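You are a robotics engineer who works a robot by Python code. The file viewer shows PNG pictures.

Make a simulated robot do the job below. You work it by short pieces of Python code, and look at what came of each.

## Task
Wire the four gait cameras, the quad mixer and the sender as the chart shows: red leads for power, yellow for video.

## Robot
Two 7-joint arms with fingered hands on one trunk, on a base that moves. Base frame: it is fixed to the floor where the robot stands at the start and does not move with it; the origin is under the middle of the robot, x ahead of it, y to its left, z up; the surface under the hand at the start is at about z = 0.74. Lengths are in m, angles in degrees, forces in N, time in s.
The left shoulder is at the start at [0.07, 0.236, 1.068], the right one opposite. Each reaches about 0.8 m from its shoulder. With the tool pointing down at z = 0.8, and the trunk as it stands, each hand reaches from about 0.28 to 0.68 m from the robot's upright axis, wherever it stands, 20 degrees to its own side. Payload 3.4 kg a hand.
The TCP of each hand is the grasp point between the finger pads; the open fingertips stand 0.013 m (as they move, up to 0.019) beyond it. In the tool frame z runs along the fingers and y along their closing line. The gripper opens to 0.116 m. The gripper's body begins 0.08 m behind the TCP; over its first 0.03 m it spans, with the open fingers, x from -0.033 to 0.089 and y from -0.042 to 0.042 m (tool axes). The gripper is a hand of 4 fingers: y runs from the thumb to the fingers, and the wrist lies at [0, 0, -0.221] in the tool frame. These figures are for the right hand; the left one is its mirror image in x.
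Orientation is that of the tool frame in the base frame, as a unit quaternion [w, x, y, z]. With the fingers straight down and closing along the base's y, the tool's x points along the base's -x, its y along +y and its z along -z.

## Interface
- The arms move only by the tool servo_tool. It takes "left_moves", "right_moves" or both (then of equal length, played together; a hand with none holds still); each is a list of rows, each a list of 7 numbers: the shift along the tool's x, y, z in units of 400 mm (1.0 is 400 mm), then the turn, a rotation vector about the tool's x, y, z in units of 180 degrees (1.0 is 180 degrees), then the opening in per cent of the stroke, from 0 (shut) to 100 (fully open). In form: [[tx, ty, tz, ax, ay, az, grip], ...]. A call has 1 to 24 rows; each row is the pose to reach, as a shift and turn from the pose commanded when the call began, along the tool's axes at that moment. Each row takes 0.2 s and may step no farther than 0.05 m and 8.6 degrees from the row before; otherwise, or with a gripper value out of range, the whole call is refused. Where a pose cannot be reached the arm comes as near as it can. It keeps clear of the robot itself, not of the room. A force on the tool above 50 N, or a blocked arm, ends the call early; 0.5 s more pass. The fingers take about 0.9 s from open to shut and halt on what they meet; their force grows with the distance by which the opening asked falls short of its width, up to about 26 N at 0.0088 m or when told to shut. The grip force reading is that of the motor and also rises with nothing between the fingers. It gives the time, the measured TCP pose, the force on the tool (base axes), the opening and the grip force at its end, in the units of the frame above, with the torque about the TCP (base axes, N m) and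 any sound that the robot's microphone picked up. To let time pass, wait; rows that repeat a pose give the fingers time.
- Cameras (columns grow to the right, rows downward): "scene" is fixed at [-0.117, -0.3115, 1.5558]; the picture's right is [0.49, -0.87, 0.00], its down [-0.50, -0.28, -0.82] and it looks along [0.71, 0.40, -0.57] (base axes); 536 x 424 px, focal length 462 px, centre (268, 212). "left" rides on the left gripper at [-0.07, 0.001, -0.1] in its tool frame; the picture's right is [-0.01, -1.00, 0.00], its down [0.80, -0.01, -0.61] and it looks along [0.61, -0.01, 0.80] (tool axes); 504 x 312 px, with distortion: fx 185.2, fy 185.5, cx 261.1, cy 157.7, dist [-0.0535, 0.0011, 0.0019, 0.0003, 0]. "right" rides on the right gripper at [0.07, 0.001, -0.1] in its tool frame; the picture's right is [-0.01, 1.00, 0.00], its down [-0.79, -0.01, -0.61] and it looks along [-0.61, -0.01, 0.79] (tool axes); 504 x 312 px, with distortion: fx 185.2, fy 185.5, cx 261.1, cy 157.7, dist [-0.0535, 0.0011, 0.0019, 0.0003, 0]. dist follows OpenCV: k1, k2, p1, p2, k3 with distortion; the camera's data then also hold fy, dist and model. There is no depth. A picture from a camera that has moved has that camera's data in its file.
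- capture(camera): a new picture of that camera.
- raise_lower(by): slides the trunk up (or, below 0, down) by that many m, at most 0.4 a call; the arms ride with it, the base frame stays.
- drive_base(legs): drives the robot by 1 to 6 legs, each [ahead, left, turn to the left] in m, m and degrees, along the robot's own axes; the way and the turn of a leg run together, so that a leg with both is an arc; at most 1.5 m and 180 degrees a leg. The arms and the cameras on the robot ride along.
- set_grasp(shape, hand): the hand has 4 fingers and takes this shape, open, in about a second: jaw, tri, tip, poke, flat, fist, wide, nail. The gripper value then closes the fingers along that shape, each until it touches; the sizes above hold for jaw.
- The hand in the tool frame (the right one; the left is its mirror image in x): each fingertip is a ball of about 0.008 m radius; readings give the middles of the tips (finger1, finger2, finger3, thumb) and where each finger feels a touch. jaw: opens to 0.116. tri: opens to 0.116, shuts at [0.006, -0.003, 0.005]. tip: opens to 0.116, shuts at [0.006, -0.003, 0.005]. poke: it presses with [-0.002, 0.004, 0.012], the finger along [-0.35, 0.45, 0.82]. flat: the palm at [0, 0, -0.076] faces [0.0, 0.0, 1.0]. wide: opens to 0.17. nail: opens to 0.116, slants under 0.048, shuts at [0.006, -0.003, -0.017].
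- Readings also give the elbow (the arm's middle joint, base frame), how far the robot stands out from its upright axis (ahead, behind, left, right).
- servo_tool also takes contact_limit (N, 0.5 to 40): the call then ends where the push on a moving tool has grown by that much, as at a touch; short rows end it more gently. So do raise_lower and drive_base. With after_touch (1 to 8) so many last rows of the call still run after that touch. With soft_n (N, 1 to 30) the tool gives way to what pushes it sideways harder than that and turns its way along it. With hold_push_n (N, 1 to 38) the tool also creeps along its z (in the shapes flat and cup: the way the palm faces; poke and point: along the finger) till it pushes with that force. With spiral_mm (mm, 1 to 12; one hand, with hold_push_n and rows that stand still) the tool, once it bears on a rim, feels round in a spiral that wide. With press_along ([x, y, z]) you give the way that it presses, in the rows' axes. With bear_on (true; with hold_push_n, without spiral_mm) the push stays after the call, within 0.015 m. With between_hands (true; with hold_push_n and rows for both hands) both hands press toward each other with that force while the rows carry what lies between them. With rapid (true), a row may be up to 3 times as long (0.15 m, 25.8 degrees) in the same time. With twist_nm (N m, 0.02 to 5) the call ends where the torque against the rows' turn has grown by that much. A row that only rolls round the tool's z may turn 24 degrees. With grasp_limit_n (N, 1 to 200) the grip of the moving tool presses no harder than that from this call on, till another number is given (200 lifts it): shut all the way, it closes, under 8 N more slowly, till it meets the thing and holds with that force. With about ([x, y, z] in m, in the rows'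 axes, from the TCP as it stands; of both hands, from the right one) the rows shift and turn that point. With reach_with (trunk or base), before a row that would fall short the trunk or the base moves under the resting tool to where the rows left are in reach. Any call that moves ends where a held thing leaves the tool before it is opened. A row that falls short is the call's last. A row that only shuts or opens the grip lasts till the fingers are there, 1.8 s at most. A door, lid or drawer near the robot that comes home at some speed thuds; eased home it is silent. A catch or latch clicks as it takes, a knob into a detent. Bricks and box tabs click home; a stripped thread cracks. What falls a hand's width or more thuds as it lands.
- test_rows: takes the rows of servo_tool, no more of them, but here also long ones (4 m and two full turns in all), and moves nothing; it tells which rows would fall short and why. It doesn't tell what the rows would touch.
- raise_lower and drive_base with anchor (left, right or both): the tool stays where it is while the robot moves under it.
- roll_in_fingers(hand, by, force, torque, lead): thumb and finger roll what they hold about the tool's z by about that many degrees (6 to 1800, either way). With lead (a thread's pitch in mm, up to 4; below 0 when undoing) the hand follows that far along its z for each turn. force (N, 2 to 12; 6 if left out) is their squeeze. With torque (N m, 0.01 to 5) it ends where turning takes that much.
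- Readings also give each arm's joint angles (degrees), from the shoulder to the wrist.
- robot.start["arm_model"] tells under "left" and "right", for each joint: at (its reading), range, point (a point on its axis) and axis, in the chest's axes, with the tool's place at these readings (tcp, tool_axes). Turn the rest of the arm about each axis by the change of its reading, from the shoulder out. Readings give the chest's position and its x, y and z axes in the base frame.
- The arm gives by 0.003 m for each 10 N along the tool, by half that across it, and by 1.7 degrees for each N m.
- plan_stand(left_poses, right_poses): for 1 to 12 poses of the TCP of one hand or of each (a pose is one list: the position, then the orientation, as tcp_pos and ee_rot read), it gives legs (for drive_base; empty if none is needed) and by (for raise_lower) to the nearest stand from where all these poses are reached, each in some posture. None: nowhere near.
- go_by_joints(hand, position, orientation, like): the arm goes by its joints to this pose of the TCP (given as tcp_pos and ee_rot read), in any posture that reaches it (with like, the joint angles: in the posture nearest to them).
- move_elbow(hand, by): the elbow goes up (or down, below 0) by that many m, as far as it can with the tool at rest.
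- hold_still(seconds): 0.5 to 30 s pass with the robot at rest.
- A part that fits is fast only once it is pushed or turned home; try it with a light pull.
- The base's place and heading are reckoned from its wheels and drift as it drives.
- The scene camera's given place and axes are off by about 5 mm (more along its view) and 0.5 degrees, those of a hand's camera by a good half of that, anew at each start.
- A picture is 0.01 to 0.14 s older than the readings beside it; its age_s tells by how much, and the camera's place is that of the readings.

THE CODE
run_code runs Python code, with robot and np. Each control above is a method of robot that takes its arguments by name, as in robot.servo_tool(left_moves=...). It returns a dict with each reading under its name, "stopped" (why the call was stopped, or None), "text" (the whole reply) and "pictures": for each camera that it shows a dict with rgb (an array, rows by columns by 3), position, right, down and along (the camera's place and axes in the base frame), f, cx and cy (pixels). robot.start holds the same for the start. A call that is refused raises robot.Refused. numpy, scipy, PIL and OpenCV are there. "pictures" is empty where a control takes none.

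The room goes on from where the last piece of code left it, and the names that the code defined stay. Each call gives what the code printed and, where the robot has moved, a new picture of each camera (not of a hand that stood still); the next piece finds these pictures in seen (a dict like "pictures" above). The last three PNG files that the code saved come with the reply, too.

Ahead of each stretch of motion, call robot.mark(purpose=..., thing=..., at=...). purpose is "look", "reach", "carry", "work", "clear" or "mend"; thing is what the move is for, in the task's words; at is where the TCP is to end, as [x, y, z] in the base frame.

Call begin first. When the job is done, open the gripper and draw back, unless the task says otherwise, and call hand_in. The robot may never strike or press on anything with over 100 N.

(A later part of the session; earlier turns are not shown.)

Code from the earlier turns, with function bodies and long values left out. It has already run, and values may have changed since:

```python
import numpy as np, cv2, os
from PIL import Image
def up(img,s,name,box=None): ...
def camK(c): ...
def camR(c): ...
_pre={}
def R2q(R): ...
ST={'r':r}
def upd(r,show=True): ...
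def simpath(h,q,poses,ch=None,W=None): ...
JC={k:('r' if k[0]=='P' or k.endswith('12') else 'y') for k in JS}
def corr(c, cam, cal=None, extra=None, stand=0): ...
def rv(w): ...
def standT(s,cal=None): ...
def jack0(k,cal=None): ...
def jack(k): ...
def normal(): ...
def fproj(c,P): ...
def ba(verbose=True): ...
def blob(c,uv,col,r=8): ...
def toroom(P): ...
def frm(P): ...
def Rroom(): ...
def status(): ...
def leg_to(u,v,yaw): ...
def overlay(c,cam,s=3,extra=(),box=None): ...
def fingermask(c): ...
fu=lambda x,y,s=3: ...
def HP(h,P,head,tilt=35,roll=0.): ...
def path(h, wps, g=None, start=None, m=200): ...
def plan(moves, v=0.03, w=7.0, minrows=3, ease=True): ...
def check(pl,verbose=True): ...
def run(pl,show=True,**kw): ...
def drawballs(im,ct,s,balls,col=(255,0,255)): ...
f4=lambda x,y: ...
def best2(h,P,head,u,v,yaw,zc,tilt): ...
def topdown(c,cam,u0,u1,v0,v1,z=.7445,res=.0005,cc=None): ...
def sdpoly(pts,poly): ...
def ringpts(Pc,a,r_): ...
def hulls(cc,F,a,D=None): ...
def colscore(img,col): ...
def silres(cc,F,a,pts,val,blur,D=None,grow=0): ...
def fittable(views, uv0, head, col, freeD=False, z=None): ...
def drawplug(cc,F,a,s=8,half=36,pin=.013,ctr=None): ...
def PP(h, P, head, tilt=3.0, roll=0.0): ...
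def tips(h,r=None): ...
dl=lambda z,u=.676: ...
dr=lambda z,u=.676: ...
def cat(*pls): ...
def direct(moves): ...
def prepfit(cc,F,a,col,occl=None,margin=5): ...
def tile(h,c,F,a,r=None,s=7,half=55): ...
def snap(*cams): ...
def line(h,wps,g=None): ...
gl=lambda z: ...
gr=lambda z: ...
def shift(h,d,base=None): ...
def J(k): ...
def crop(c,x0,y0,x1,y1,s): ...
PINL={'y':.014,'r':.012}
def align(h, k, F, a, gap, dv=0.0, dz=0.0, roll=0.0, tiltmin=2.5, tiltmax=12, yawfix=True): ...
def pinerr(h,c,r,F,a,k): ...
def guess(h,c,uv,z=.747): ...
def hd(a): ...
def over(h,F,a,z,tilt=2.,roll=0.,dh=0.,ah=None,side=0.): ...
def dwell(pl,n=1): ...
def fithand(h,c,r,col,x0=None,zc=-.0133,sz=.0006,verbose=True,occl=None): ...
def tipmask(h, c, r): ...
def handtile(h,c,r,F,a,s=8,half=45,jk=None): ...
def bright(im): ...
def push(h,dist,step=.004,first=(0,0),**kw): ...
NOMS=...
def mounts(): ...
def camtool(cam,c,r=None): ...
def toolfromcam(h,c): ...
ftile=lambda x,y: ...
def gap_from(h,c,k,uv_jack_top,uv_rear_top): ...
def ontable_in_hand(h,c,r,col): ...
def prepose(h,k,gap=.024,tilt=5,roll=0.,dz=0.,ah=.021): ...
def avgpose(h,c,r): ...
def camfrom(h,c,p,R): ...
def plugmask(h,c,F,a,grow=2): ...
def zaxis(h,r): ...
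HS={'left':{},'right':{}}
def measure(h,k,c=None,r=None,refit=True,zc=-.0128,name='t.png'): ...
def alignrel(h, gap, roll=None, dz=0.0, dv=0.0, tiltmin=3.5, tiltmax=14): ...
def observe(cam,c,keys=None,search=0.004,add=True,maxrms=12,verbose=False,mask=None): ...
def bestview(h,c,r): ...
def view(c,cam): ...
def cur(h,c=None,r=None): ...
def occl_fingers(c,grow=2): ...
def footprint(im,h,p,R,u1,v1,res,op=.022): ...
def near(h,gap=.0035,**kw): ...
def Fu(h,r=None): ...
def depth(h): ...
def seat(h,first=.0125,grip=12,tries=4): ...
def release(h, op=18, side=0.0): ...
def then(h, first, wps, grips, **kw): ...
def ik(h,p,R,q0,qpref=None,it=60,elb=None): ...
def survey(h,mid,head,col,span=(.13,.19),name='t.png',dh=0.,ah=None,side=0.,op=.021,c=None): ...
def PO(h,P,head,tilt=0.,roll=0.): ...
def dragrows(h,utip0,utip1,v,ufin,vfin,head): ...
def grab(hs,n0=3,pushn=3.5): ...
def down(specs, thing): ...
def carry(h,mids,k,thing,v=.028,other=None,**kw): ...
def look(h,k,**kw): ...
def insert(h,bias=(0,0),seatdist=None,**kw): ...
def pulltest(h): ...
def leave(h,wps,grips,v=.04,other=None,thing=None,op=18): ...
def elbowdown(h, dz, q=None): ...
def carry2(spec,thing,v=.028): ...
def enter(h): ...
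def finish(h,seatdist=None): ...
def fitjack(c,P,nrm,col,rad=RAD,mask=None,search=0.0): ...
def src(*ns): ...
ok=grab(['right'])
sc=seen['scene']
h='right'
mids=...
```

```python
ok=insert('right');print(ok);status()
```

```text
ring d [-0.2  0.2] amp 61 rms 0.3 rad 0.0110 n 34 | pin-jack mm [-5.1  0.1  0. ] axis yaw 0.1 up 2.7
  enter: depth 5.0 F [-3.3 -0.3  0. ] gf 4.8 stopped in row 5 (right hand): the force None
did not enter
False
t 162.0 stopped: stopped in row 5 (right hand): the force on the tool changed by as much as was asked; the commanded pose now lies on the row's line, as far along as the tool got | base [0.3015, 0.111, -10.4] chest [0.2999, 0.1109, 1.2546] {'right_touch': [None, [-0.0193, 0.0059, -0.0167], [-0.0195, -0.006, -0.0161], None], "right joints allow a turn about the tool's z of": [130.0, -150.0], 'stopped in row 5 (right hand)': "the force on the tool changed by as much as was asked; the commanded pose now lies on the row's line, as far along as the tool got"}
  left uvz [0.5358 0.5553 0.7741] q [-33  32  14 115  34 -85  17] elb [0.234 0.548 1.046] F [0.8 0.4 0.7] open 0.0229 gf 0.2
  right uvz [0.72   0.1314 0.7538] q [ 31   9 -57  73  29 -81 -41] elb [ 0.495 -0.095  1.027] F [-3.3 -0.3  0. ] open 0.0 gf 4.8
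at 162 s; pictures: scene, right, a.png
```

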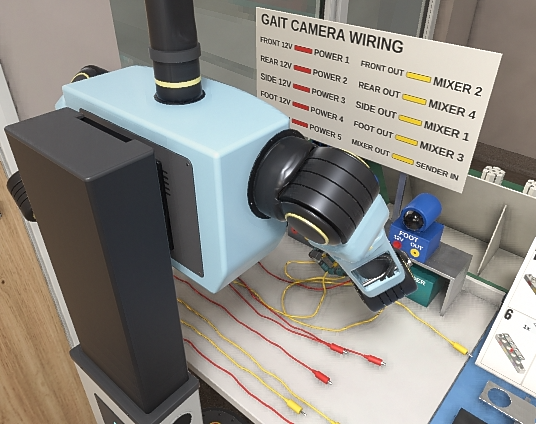

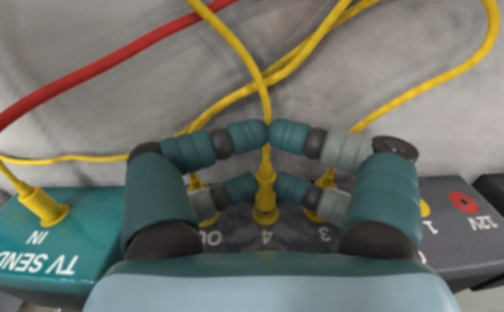

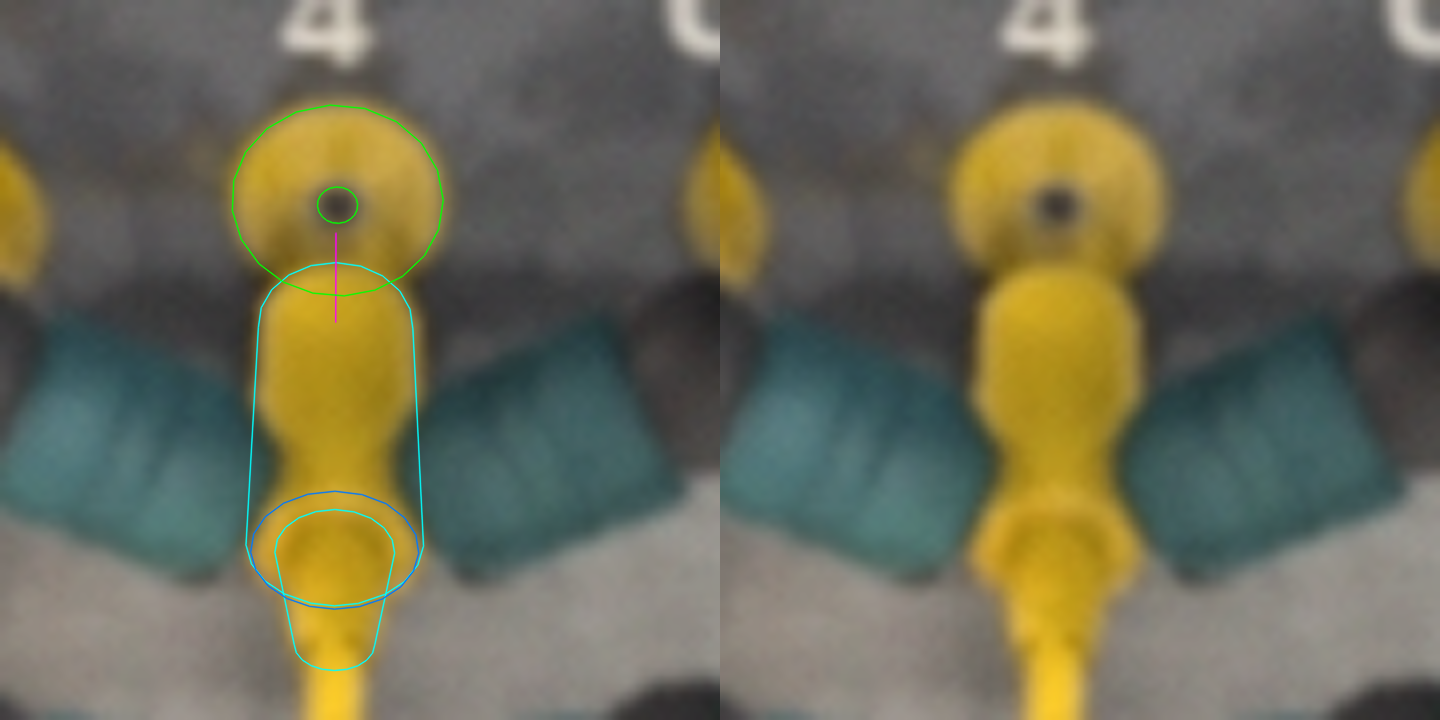

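```python
h='right';c=seen[h];r=ST['r']
F0,a0=HS[h]['F'].copy(),HS[h]['a'].copy()
Image.fromarray(np.hstack([bright(crop(HS[h]['c'],218,155,308,245,8)),bright(crop(c,218,155,308,245,8))])).save('t.png')
Image.fromarray(bright(crop(c,170,130,360,260,6))).save('s.png')
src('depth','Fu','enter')
```

```text
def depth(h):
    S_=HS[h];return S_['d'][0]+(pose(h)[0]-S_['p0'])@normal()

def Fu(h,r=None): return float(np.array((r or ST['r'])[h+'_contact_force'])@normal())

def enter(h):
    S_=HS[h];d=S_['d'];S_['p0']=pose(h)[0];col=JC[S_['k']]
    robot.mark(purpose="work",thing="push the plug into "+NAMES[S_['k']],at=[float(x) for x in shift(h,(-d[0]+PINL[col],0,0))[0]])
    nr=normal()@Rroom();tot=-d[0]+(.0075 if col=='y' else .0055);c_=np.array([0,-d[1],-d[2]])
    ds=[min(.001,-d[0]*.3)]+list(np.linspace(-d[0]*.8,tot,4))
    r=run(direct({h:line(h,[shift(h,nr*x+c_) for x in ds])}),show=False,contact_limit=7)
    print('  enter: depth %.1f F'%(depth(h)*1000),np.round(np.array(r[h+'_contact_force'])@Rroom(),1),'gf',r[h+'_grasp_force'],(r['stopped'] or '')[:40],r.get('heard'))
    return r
at 162 s; pictures: t.png, s.png
```

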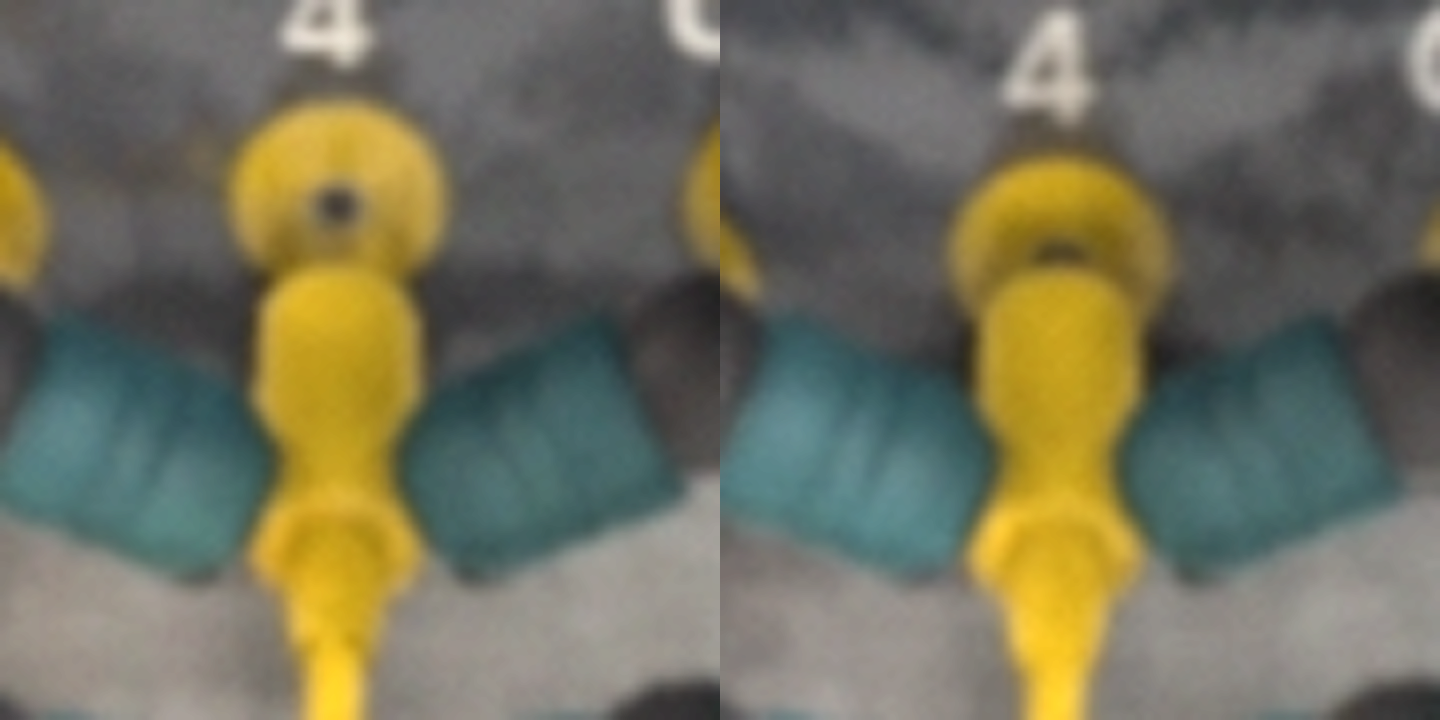

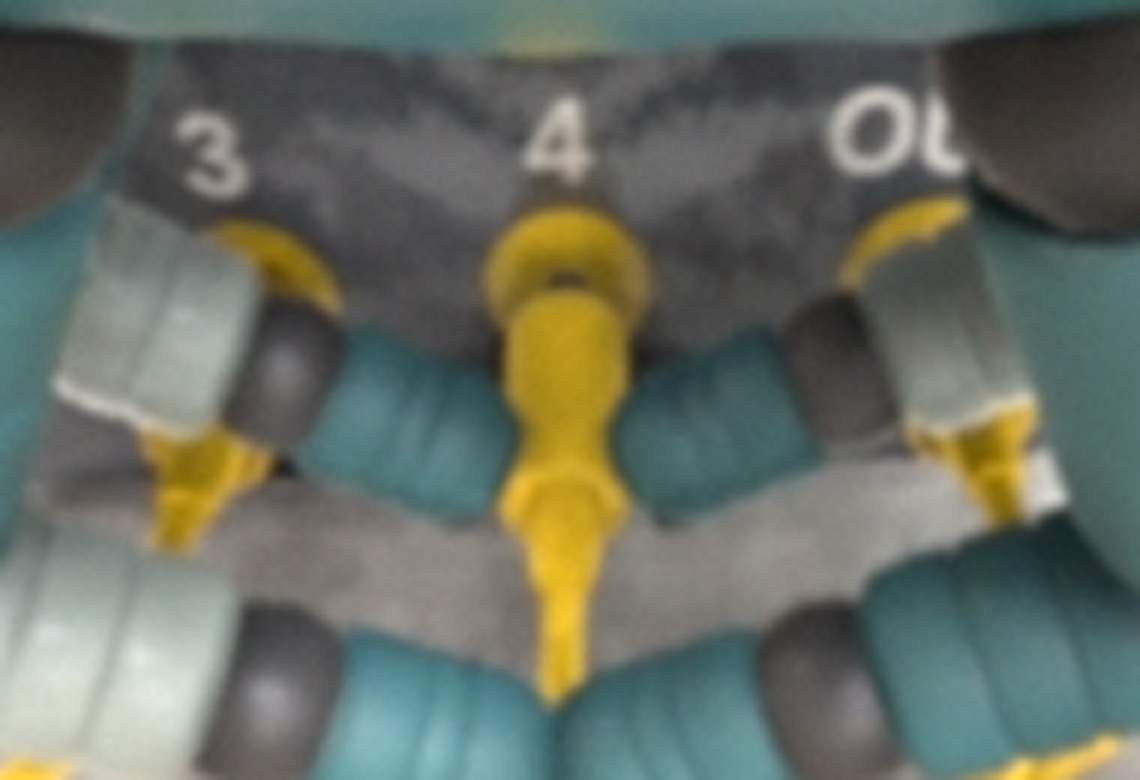

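```python
def rest(h):
    k=HS[h]['k'];dp=depth(h)
    r=seat(h,first=PINL[JC[k]]-dp+.0052)
    HS[h]['cs']=robot.capture(camera=h)['pictures'][h];Image.fromarray(np.hstack([np.array(Image.open('a.png')),bright(crop(HS[h]['cs'],218,155,308,245,8))])[::2,::2]).save('a.png')
    if not r.get('heard'):print('no snap');return False
    return pulltest(h)
def finish(h,seatdist=None):
    k=HS[h]['k'];r=enter(h);dp=depth(h)
    if dp<(.003 if JC[k]=='y' else .0022) or Fu(h)<-6.8 or (r['stopped'] and dp<.004):print('did not enter');return False
    return rest(h)
ok=rest('right');print(ok);status()
```

```text
went [8.5 0.9 0.9] F [-16.1  -2.2   2.6] M [-0.07, -0.31, -0.05] gf 12.2 |  {'right_touch': [None, [-0.0183, 0.0065, -0.0174], [-0.0193, -0.0061, -0.0163], None], 'heard': 'snap'}
  seat: depth 13.4
  pull 8.0 mm -> 0.7 N None
  pull 9.0 mm -> 3.5 N None
True
t 165.2 stopped: None | base [0.3016, 0.111, -10.4] chest [0.3014, 0.1114, 1.2539] {'right_touch': [None, [-0.0192, 0.0057, -0.0175], [-0.0189, -0.0062, -0.0154], None], "right joints allow a turn about the tool's z of": [130.0, -150.0]}
  left uvz [0.5364 0.5551 0.7729] q [-34  32  14 115  34 -85  17] elb [0.235 0.547 1.048] F [0.9 0.1 0.3] open 0.0229 gf 0.2
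  right uvz [0.7287 0.1318 0.7552] q [ 32   9 -57  72  29 -80 -42] elb [ 0.5   -0.088  1.028] F [3.5 0.6 3.7] open 0.0 gf 12.2
at 165 s; pictures: scene, right, a.png
```

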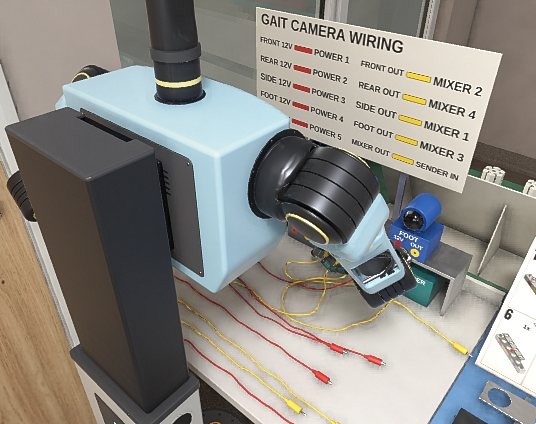

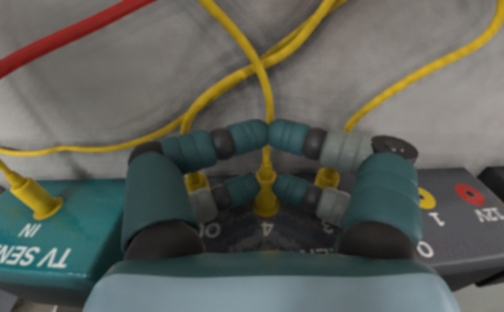

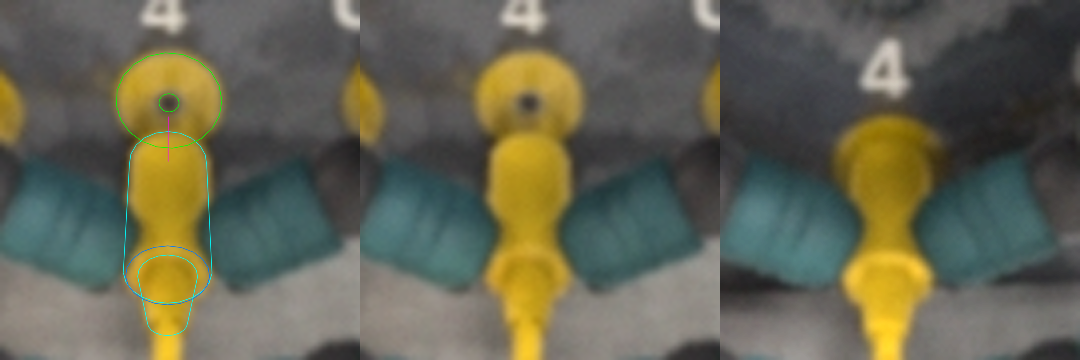

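```python
print(len(NOMS['right']))
cT,rT=NOMS['right'][-4];print(rT['time'])
cT2=cur('right',cT,rT)
up(cT['rgb'],5,'s.png',(0,0,200,312//1))
up(seen['scene']['rgb'],5,'t.png',(400,140,536,424))
```

```text
18
141.3
at 165 s; pictures: s.png, t.png
```

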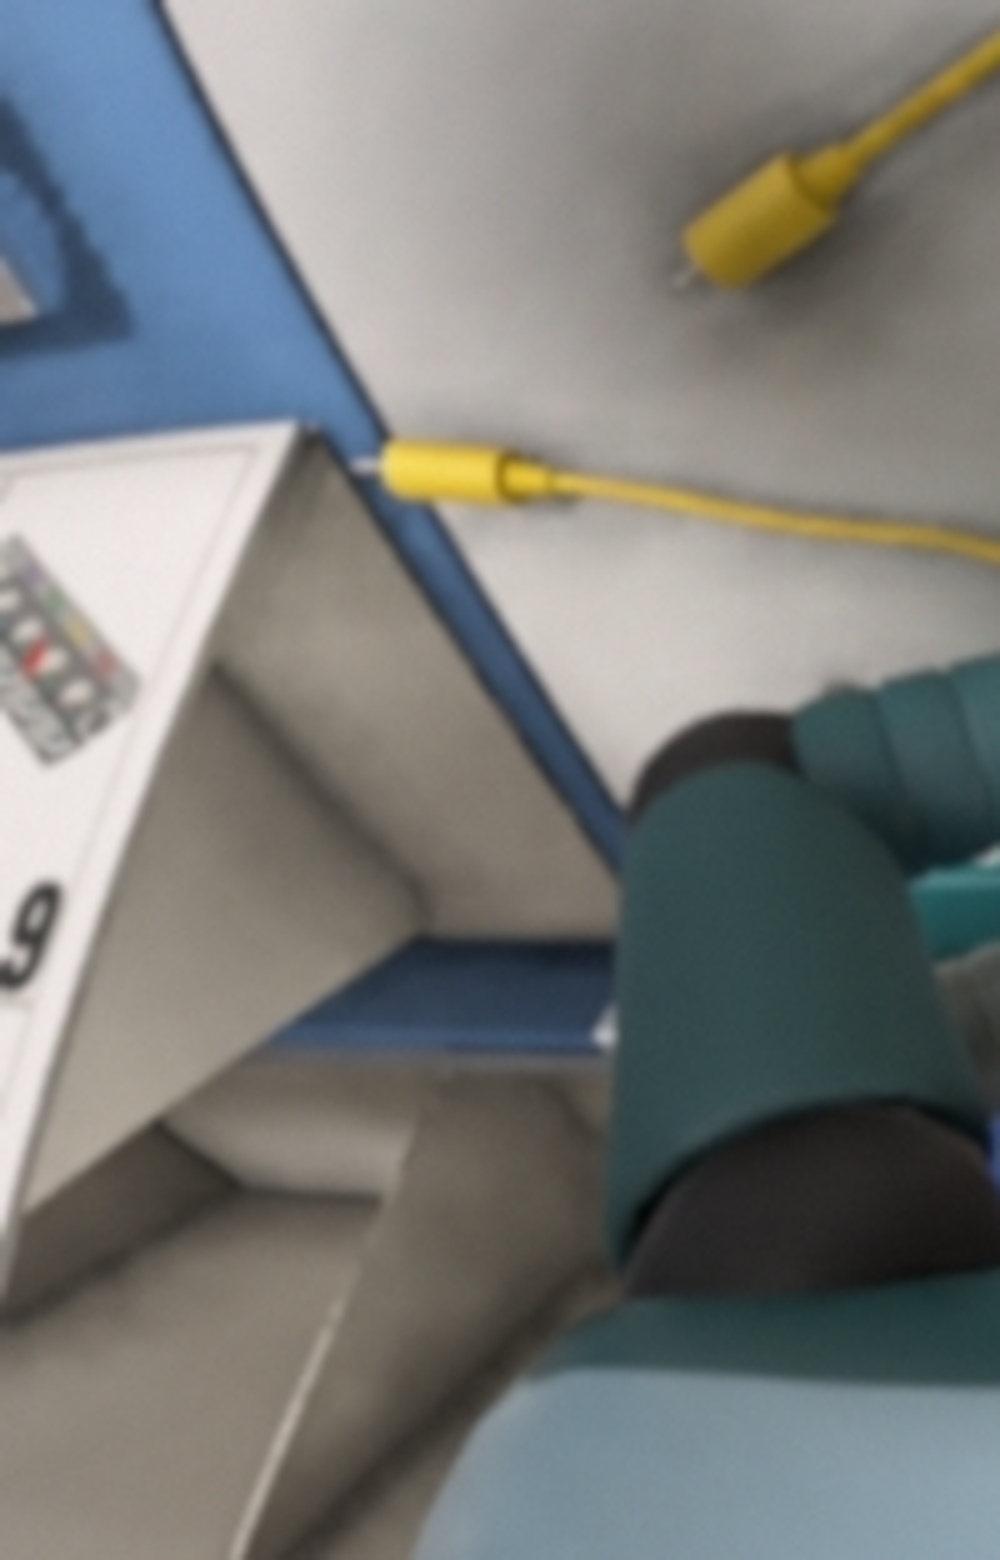

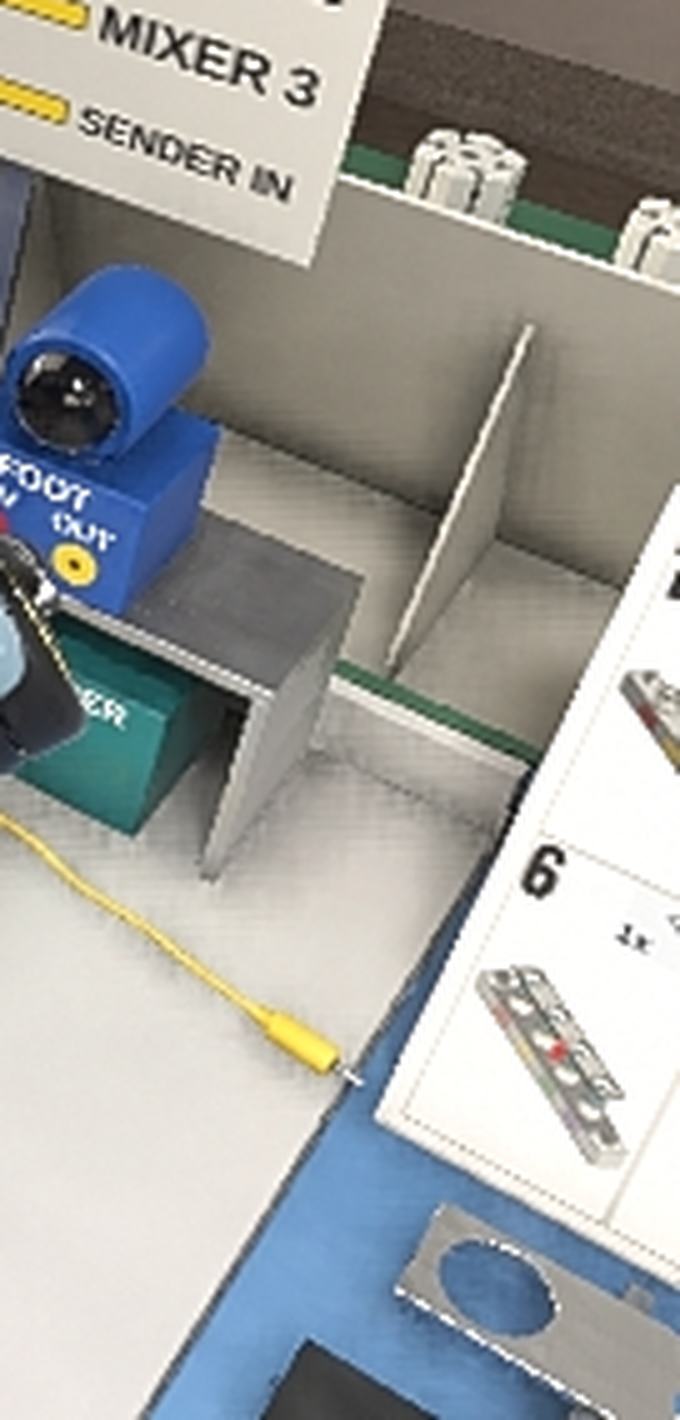

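```python
def ray(cc,uv):
    K=np.array([[cc['f'],0,cc['cx']],[0,cc.get('fy',cc['f']),cc['cy']],[0,0,1.]]);x=cv2.undistortPoints(np.array([[uv]],float),K,np.array(cc.get('dist',np.zeros(5)),float))[0,0]
    d=cc['right']*x[0]+cc['down']*x[1]+cc['along'];return np.array(cc['position']),d/np.linalg.norm(d)
def tri2(vs):
    A=np.zeros((3,3));b=np.zeros(3);rs=[ray(cc,uv) for cc,uv in vs]
    for o,d in rs:M=np.eye(3)-np.outer(d,d);A+=M;b+=M@o
    P=np.linalg.solve(A,b);return toroom(P),[float(np.linalg.norm(np.cross(P-o,d))) for o,d in rs]
sv=view(seen['scene'],'scene');rvw=view(cT2,'right')
print(tri2([(sv,(475.2-.4,363-.4)),(rvw,(60-.4,85-.4))]))
print(tri2([(sv,(508.4-.4,314-.4)),(rvw,(7-.4,186-.4))]))
print(tri2([(sv,(400+560/5-.4,140+1048/5-.4)),(rvw,(35/5-.4,660/5-.4))]))
F9,a9=fittable([('scene',seen['scene'])],(0.70,-0.21),-92,'y');print(toroom(F9))
F9,a9=fittable([('right',cT2)],(0.70,-0.21),-92,'y');print(toroom(F9))
print('edge',guess('right',cT2,(76,86),.74),guess('scene',seen['scene'],(471,355),.74))
```

```text
(array([ 0.6877, -0.2543,  0.7385]), [0.0010645130566977275, 0.0010645130566977463])
(array([ 0.7495, -0.27  ,  0.8483]), [0.0013242997561083924, 0.0013242997561084397])
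(array([ 0.718 , -0.303 ,  0.7936]), [0.001179044145807574, 0.0011790441458075995])
  plug mid (0.6946, -0.2163) head -99.0 grow 0.15 rms 0.056 []
[ 0.6923 -0.2306  0.747 ]
  plug mid (0.7005, -0.2102) head -98.6 grow 0.01 rms 0.073 []
[ 0.6983 -0.2245  0.747 ]
Traceback (most recent call last):
  File "code115", line 14, in <module>
    print('edge',guess('right',cT2,(76,86),.74),guess('scene',seen['scene'],(471,355),.74))
                 ~~~~~^^^^^^^^^^^^^^^^^^^^^^^^^
  File "code42", line 2, in guess
    def guess(h,c,uv,z=.747): return toroom(onz(view(c,h),uv,z))
                                            ~~~^^^^^^^^^^^^^^^^
  File "code2", line 21, in onz
    if v.ndim==1: return o+v*(z-o[2])/v[2]
       ^^^^^^
AttributeError: 'tuple' object has no attribute 'ndim'
at 165 s; pictures: none, as the robot has not moved
```

```python
import linecache
ray2=ray
def ray(c,uv):
    K,d=camK(c)
    p=cv2.undistortPointsIter(np.array(uv,float).reshape(-1,1,2),K,d,None,None,(3,50,1e-9)).reshape(-1,2)
    v=np.c_[p,np.ones(len(p))]@camR(c).T
    v/=np.linalg.norm(v,axis=1)[:,None]
    return v if np.ndim(uv)>1 else v[0]
def tri2(vs):
    A=np.zeros((3,3));b=np.zeros(3);rs=[ray2(cc,uv) for cc,uv in vs]
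    for o,d in rs:M=np.eye(3)-np.outer(d,d);A+=M;b+=M@o
    P=np.linalg.solve(A,b);return toroom(P),[float(np.linalg.norm(np.cross(P-o,d))) for o,d in rs]
print('edge',guess('right',cT2,(76,86),.74),guess('scene',seen['scene'],(471,355),.74))
# rack's right end
print('leg foot',guess('scene',seen['scene'],(400+207/5,140+880/5),.74),guess('scene',seen['scene'],(400+215/5,140+880/5),.74))
print('shelf corner',[guess('scene',seen['scene'],(400+272/5,140+695/5),z) for z in(.84,.85,.86)])
p,R=PP('right',(0.7015,-0.2037,0.749),-98.6,0)
for nm,x in dict(kf1=(-.019,.074,-.046),kf2=(-.019,-.074,-.046),kr1=(.019,.074,-.046),kr2=(.019,-.074,-.046),b1=(-.033,.042,-.1),b2=(-.033,-.042,-.1),c1=(.089,.042,-.1),c2=(.089,-.042,-.1),w=(0,0,-.221)).items():print(nm,toroom(p+R@np.array(x)))
Q=simpath('right',[2,38,-28,104,34,-87,8],[PP('right',(0.66+.04*f,-0.11-.094*f,0.786),-67-32*f,0) for f in np.linspace(0,1,8)]+[(p,R)])
print(np.round(Q[-1][0]),Q[-1][1],toroom(Q[-1][2]))
```

```text
edge [ 0.6916 -0.2323  0.74  ] [ 0.6989 -0.2408  0.74  ]
leg foot [ 0.7627 -0.1474  0.74  ] [ 0.7652 -0.1502  0.74  ]
shelf corner [array([ 0.7847, -0.1452,  0.84  ]), array([ 0.7729, -0.1477,  0.85  ]), array([ 0.7611, -0.1501,  0.86  ])]
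kf1 [ 0.7747 -0.2148  0.778 ]
kf2 [ 0.6283 -0.1926  0.778 ]
kr1 [ 0.7804 -0.1772  0.778 ]
kr2 [ 0.634  -0.1551  0.778 ]
b1 [ 0.7409 -0.2238  0.832 ]
b2 [ 0.6579 -0.2113  0.832 ]
c1 [ 0.7592 -0.1032  0.832 ]
c2 [ 0.6761 -0.0906  0.832 ]
w [ 0.7043 -0.1849  0.953 ]
[ 10.  33. -18.  78.  35. -80.  17.] 1.8484754771186703e-13 [ 0.4102 -0.2135  1.0287]
at 165 s; pictures: none, as the robot has not moved
```

```python
h='right'
wps=[PP(h,(0.715,0.131,0.82),0,3,1),PP(h,(0.64,0.122,0.845),-5,2),PP(h,(0.592,0.03,0.85),-25,1),PP(h,(0.612,-0.105,0.83),-65,0),PP(h,(0.675,-0.194,0.806),-94,0),PP(h,(0.70,-0.204,0.786),-98.6,0)]
leave(h,wps,[20]*6,thing='the free plug of the MIXER 3 lead',op=17)
```

```text
sim right 22 rows end q [  9  35 -16  86  36 -86  19] margins [ 59  31  90  20 125  12 130] err 0.0000 elbow v -0.25..-0.09 zmin 1.01
t 170.3 stopped: None | base [0.3015, 0.111, -10.4] chest [0.3002, 0.1099, 1.254] {"right joints allow a turn about the tool's z of": [190.0, -210.0]}
  left uvz [0.5352 0.5538 0.7736] q [-34  32  14 115  34 -85  17] elb [0.235 0.547 1.048] F [0.2 0.  0.3] open 0.0229 gf 0.1
  right uvz [ 0.6996 -0.1861  0.7686] q [  8  36 -16  87  37 -86  20] elb [ 0.4   -0.227  1.031] F [-0.1 -0.   0.1] open 0.0229 gf 0.1
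  miss right [-3.2 -0.9 -0.4] mm [-0.   0.5  0.2]
at 170 s; pictures: scene, right
```

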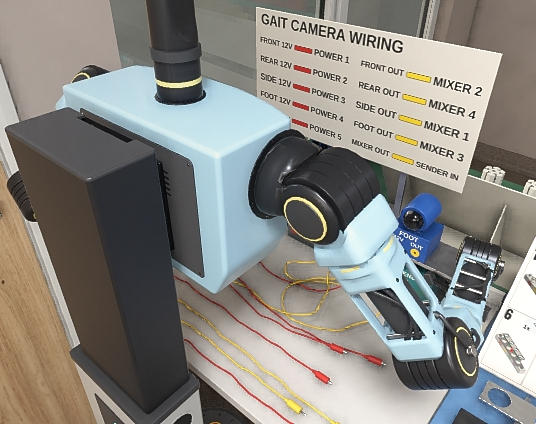

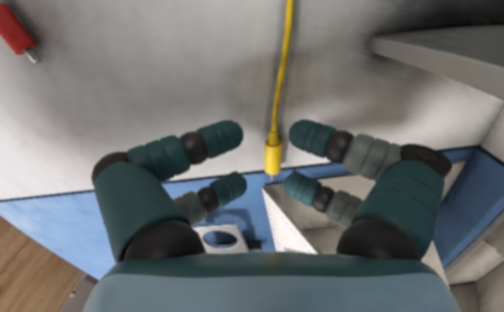

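```python
r=upd(robot.capture(camera='right'),False) if False else None
F,a=survey('right',(0.7005,-0.2102),-98.6,'y',name='t.png')
F,a=survey('left',(0.53,0.583),105,'r',name='s.png')
print(robot.capture(camera='right').keys())
```

```text
plug mid (0.7034, -0.2105) head -98.9 grow -0.17 rms 0.080 []
  plug mid (0.5302, 0.5823) head 110.7 grow -0.14 rms 0.105 []
dict_keys(['stopped', 'text', 'taken', 'pictures'])
at 170 s; pictures: t.png, s.png
```

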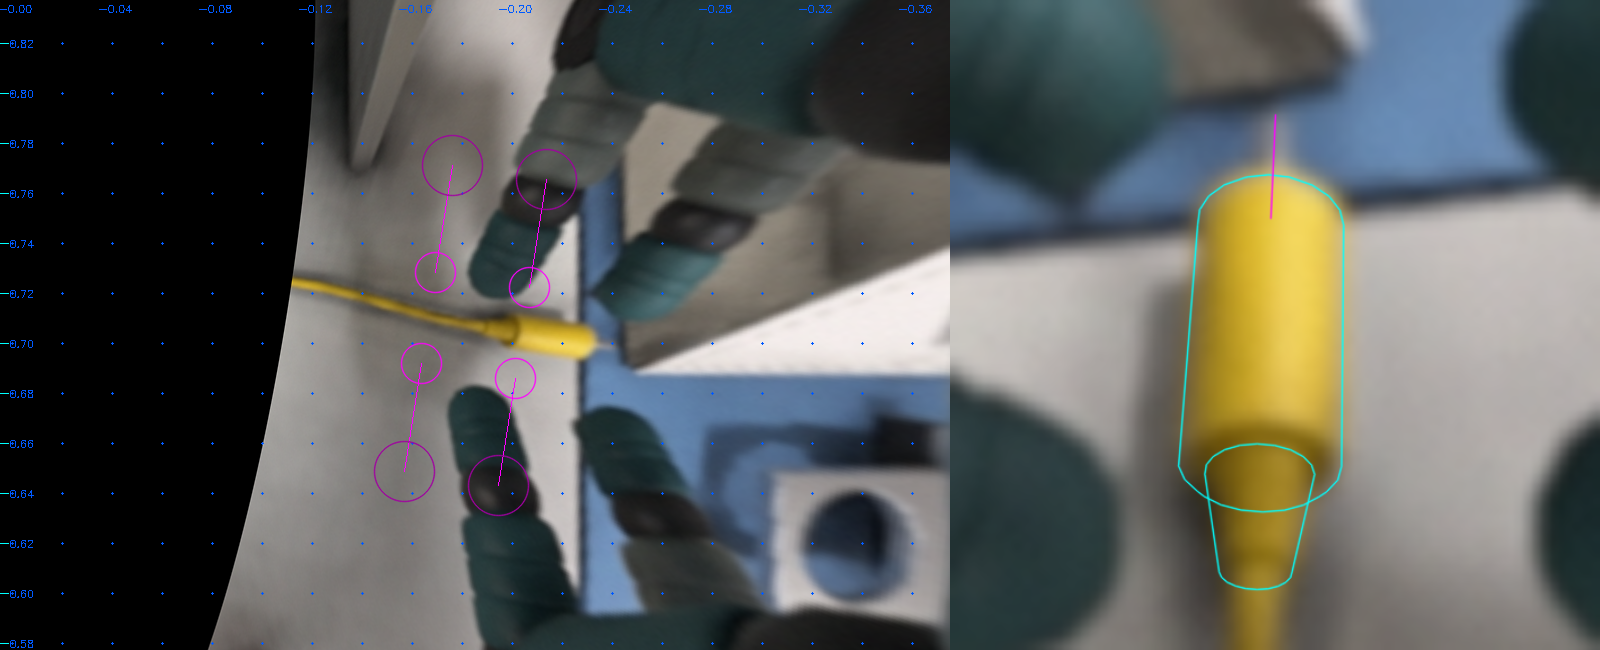

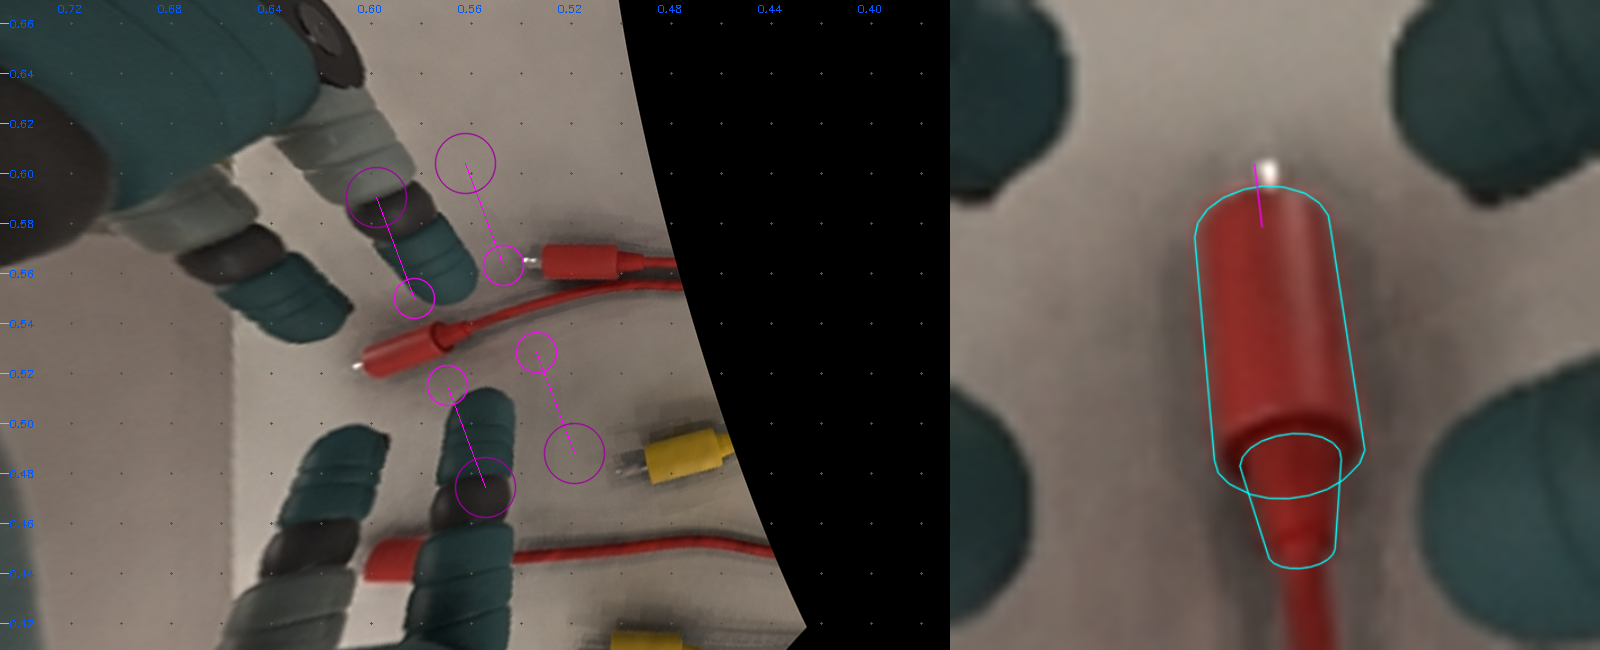

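```python
down({'left':dict(op=19,dh=1.5,ah=.0203),'right':dict(op=19)},'red lead for POWER 3 and free plug of the MIXER 3 lead')
ok=grab(['left','right']);print(ok)
```

```text
left tips z [0.7481 0.7496 0.7504 0.7485] y [ 0.0082  0.0125 -0.012  -0.0048] F [0.4, 1.0, 3.8] gf 4.6 open 0.0 zaxis -0.012737500000000004 [None, [0.0184, 0.0066, -0.0159], [0.0188, -0.0059, -0.0152], None] None 174.0
  right tips z [0.7489 0.7498 0.7491 0.7486] y [ 0.008   0.0122 -0.0131 -0.0047] F [1.3, -0.3, 2.0] gf 4.7 open 0.0001 zaxis -0.014004999999999997 [None, [-0.0181, 0.0067, -0.0163], [-0.0199, -0.0066, -0.0157], None] None 174.0
True
at 174 s; pictures: scene, right, left
```

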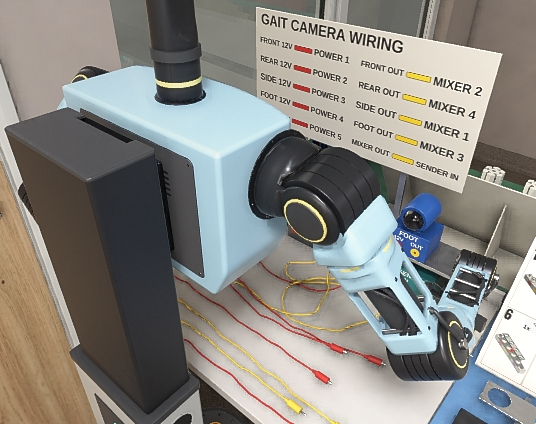

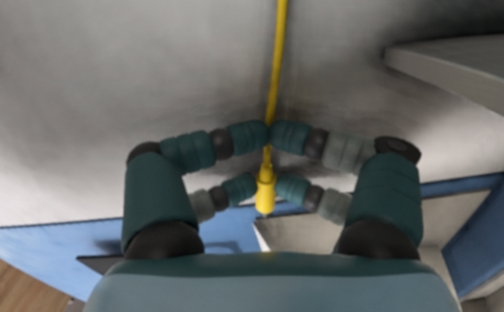

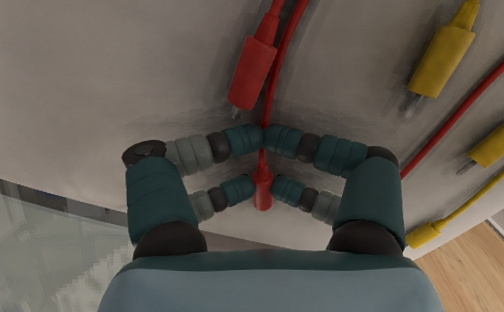

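```python
L='left';R_='right'
spec={L:([shift(L,(0,0,.014)),PP(L,(0.545,0.565,0.79),95,0),PP(L,(0.575,0.535,0.805),65,1),PP(L,(0.62,0.49,0.805),28,2,-2),PP(L,(0.68,0.456,0.79),3,4,-4)],'P3',dict(roll=-4)),
      R_:([shift(R_,(-.001,0,.014)),PP(R_,(0.676,-0.195,0.79),-92,0),PP(R_,(0.655,-0.165,0.822),-65,1),PP(R_,(0.658,-0.11,0.86),-30,2,1),PP(R_,(0.683,-0.058,0.88),-4,4,3)],'TO',dict(roll=3))}
carry2(spec,'red lead to POWER 3, yellow lead to FOOT OUT')
```

```text
sim left 21 rows end q [ 10  39 -29  90  42 -76 -68] margins [ 35  52 118  28 122  31 104] err 0.0000 elbow v 0.54..0.60 zmin 1.04
  sim right 21 rows end q [ 21  42 -38 110  45 -93 -48] margins [ 65  56 109  26 119  22 124] err 0.0000 elbow v -0.27..-0.22 zmin 1.03
Traceback (most recent call last):
  File "code121", line 4, in <module>
    carry2(spec,'red lead to POWER 3, yellow lead to FOOT OUT')
    ~~~~~~^^^^^^^^^^^^^^^^^^^^^^^^^^^^^^^^^^^^^^^^^^^^^^^^^^^^^
  File "code95", line 6, in carry2
    pl=dwell(plan(mv,v=v));ok=check(pl);assert ok
                                               ^^
AssertionError
at 174 s; pictures: none, as the robot has not moved
```

```python
def mkplan(spec,v=.028):
    mv={}
    for h,(mids,k,kw) in spec.items():
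        mv[h]=line(h,mids+[prepose(h,k,**{'tilt':4,'dz':-.002,**kw}) if isinstance(k,str) else k])
    return dwell(plan(mv,v=v))
pl=mkplan(spec)
for dz in(0,-.01,-.02,-.03):
    q=elbowdown('left',dz) if dz else ST['r']['left_joint angles']
    Q=simpath('left',q,pl['left'][0]);el=np.array([toroom(x[2]) for x in Q]);qs=np.array([x[0] for x in Q]);rg=_pre['left'][5]
    print(dz,np.round(el[el[:,1].argmax()],3),np.round(el[-1],3),np.round(qs[-1]),np.round(np.minimum(qs-rg[:,0],rg[:,1]-qs).min(0)))
```

```text
0 [0.317 0.598 1.067] [0.399 0.561 1.042] [ 10.  39. -29.  90.  42. -76. -68.] [ 35.  52. 118.  28. 122.  31. 104.]
-0.01 [0.321 0.587 1.056] [0.396 0.555 1.036] [  9.  38. -26.  90.  40. -78. -70.] [ 36.  47. 121.  28. 123.  28. 102.]
-0.02 [0.315 0.575 1.045] [0.393 0.548 1.031] [  8.  36. -24.  90.  38. -79. -71.] [ 38.  43. 123.  28. 125.  26. 101.]
-0.03 [0.322 0.559 1.032] [0.389 0.537 1.023] [  6.  33. -20.  90.  36. -81. -73.] [ 39.  37. 127.  28. 128.  23.  99.]
at 174 s; pictures: none, as the robot has not moved
```

```python
spec[L]=([shift(L,(0,0,.014)),PP(L,(0.548,0.545,0.792),97,0),PP(L,(0.58,0.495,0.805),68,1),PP(L,(0.625,0.462,0.805),30,2,-2),PP(L,(0.68,0.451,0.79),3,4,-4)],'P3',dict(roll=-4))
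carry2(spec,'red lead to POWER 3, yellow lead to FOOT OUT')
```

```text
sim left 22 rows end q [ 10  40 -30  90  42 -76 -68] margins [ 36  52 117  26 122  27 104] err 0.0000 elbow v 0.54..0.59 zmin 1.03
  sim right 22 rows end q [ 21  42 -38 110  45 -93 -48] margins [ 65  56 109  26 119  22 124] err 0.0000 elbow v -0.27..-0.22 zmin 1.03
t 178.7 stopped: None | base [0.3015, 0.111, -10.4] chest [0.3004, 0.1096, 1.2544] {'left_touch': [None, [0.0178, 0.0069, -0.0161], [0.0194, -0.0057, -0.0155], None], 'right_touch': [None, [-0.0169, 0.0076, -0.0156], [-0.0189, -0.0073, -0.0163], None], "left joints allow a turn about the tool's z of": [120.0, -230.0], "right joints allow a turn about the tool's z of": [230.0, -130.0]}
  left uvz [0.6955 0.4473 0.7574] q [ 10  41 -30  92  42 -76 -66] elb [0.397 0.565 1.044] F [-0.7  0.4  0.3] open 0.0 gf 4.9
  right uvz [ 0.6919 -0.0437  0.864 ] q [ 20  43 -38 111  46 -93 -47] elb [ 0.437 -0.246  1.06 ] F [-0.3  0.5  0. ] open 0.0 gf 5.4
  miss left [-1.  -2.8  1.7] mm [-0.2 -0.2  0.3]
  miss right [0.2 0.8 0.5] mm [ 0.1 -0.1 -0.2]
at 179 s; pictures: scene, right, left
```

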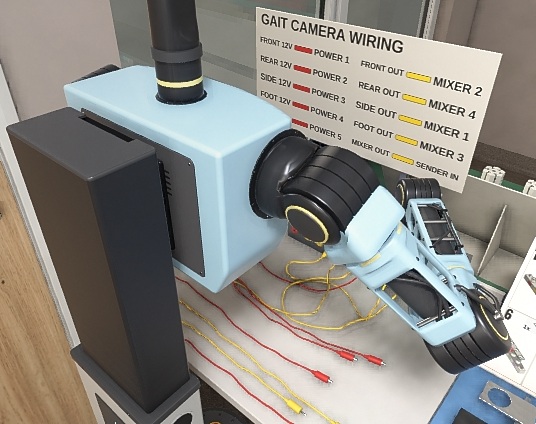

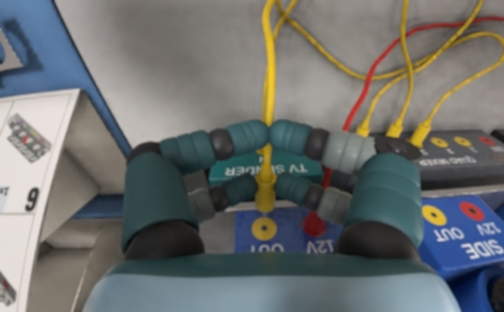

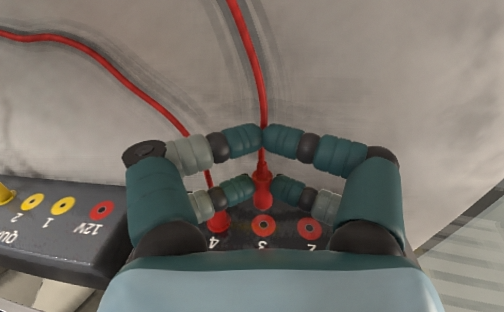

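```python
d=look('left','P3',name='s.png');d=look('right','TO',name='t.png')
```

```text
in hand left ahead 20.5 y -0.2 z -14.3 yaw -1.9 pitch(down) 2.4 grow -0.02 rms 0.073 touch [[0.0178, 0.0069, -0.0161], [0.0194, -0.0057, -0.0155]]
  axis z from touch -0.013205882352941182
  ring d [-0.3  0.9] amp 105 rms 0.4 rad 0.0112 n 36 | pin-jack mm [-25.1  -0.7   1.3] axis yaw 2.4 up 1.7
  in hand right ahead 22.7 y 0.9 z -14.2 yaw -1.3 pitch(down) 4.2 grow -0.12 rms 0.073 touch [[-0.0169, 0.0076, -0.0156], [-0.0189, -0.0073, -0.0163]]
  axis z from touch -0.013299519230769224
  ring d [ 0.1 -0.1] amp 128 rms 0.2 rad 0.0109 n 39 | pin-jack mm [-21.7   0.4  -0.2] axis yaw -1.4 up -0.2
at 179 s; pictures: s.png, t.png
```

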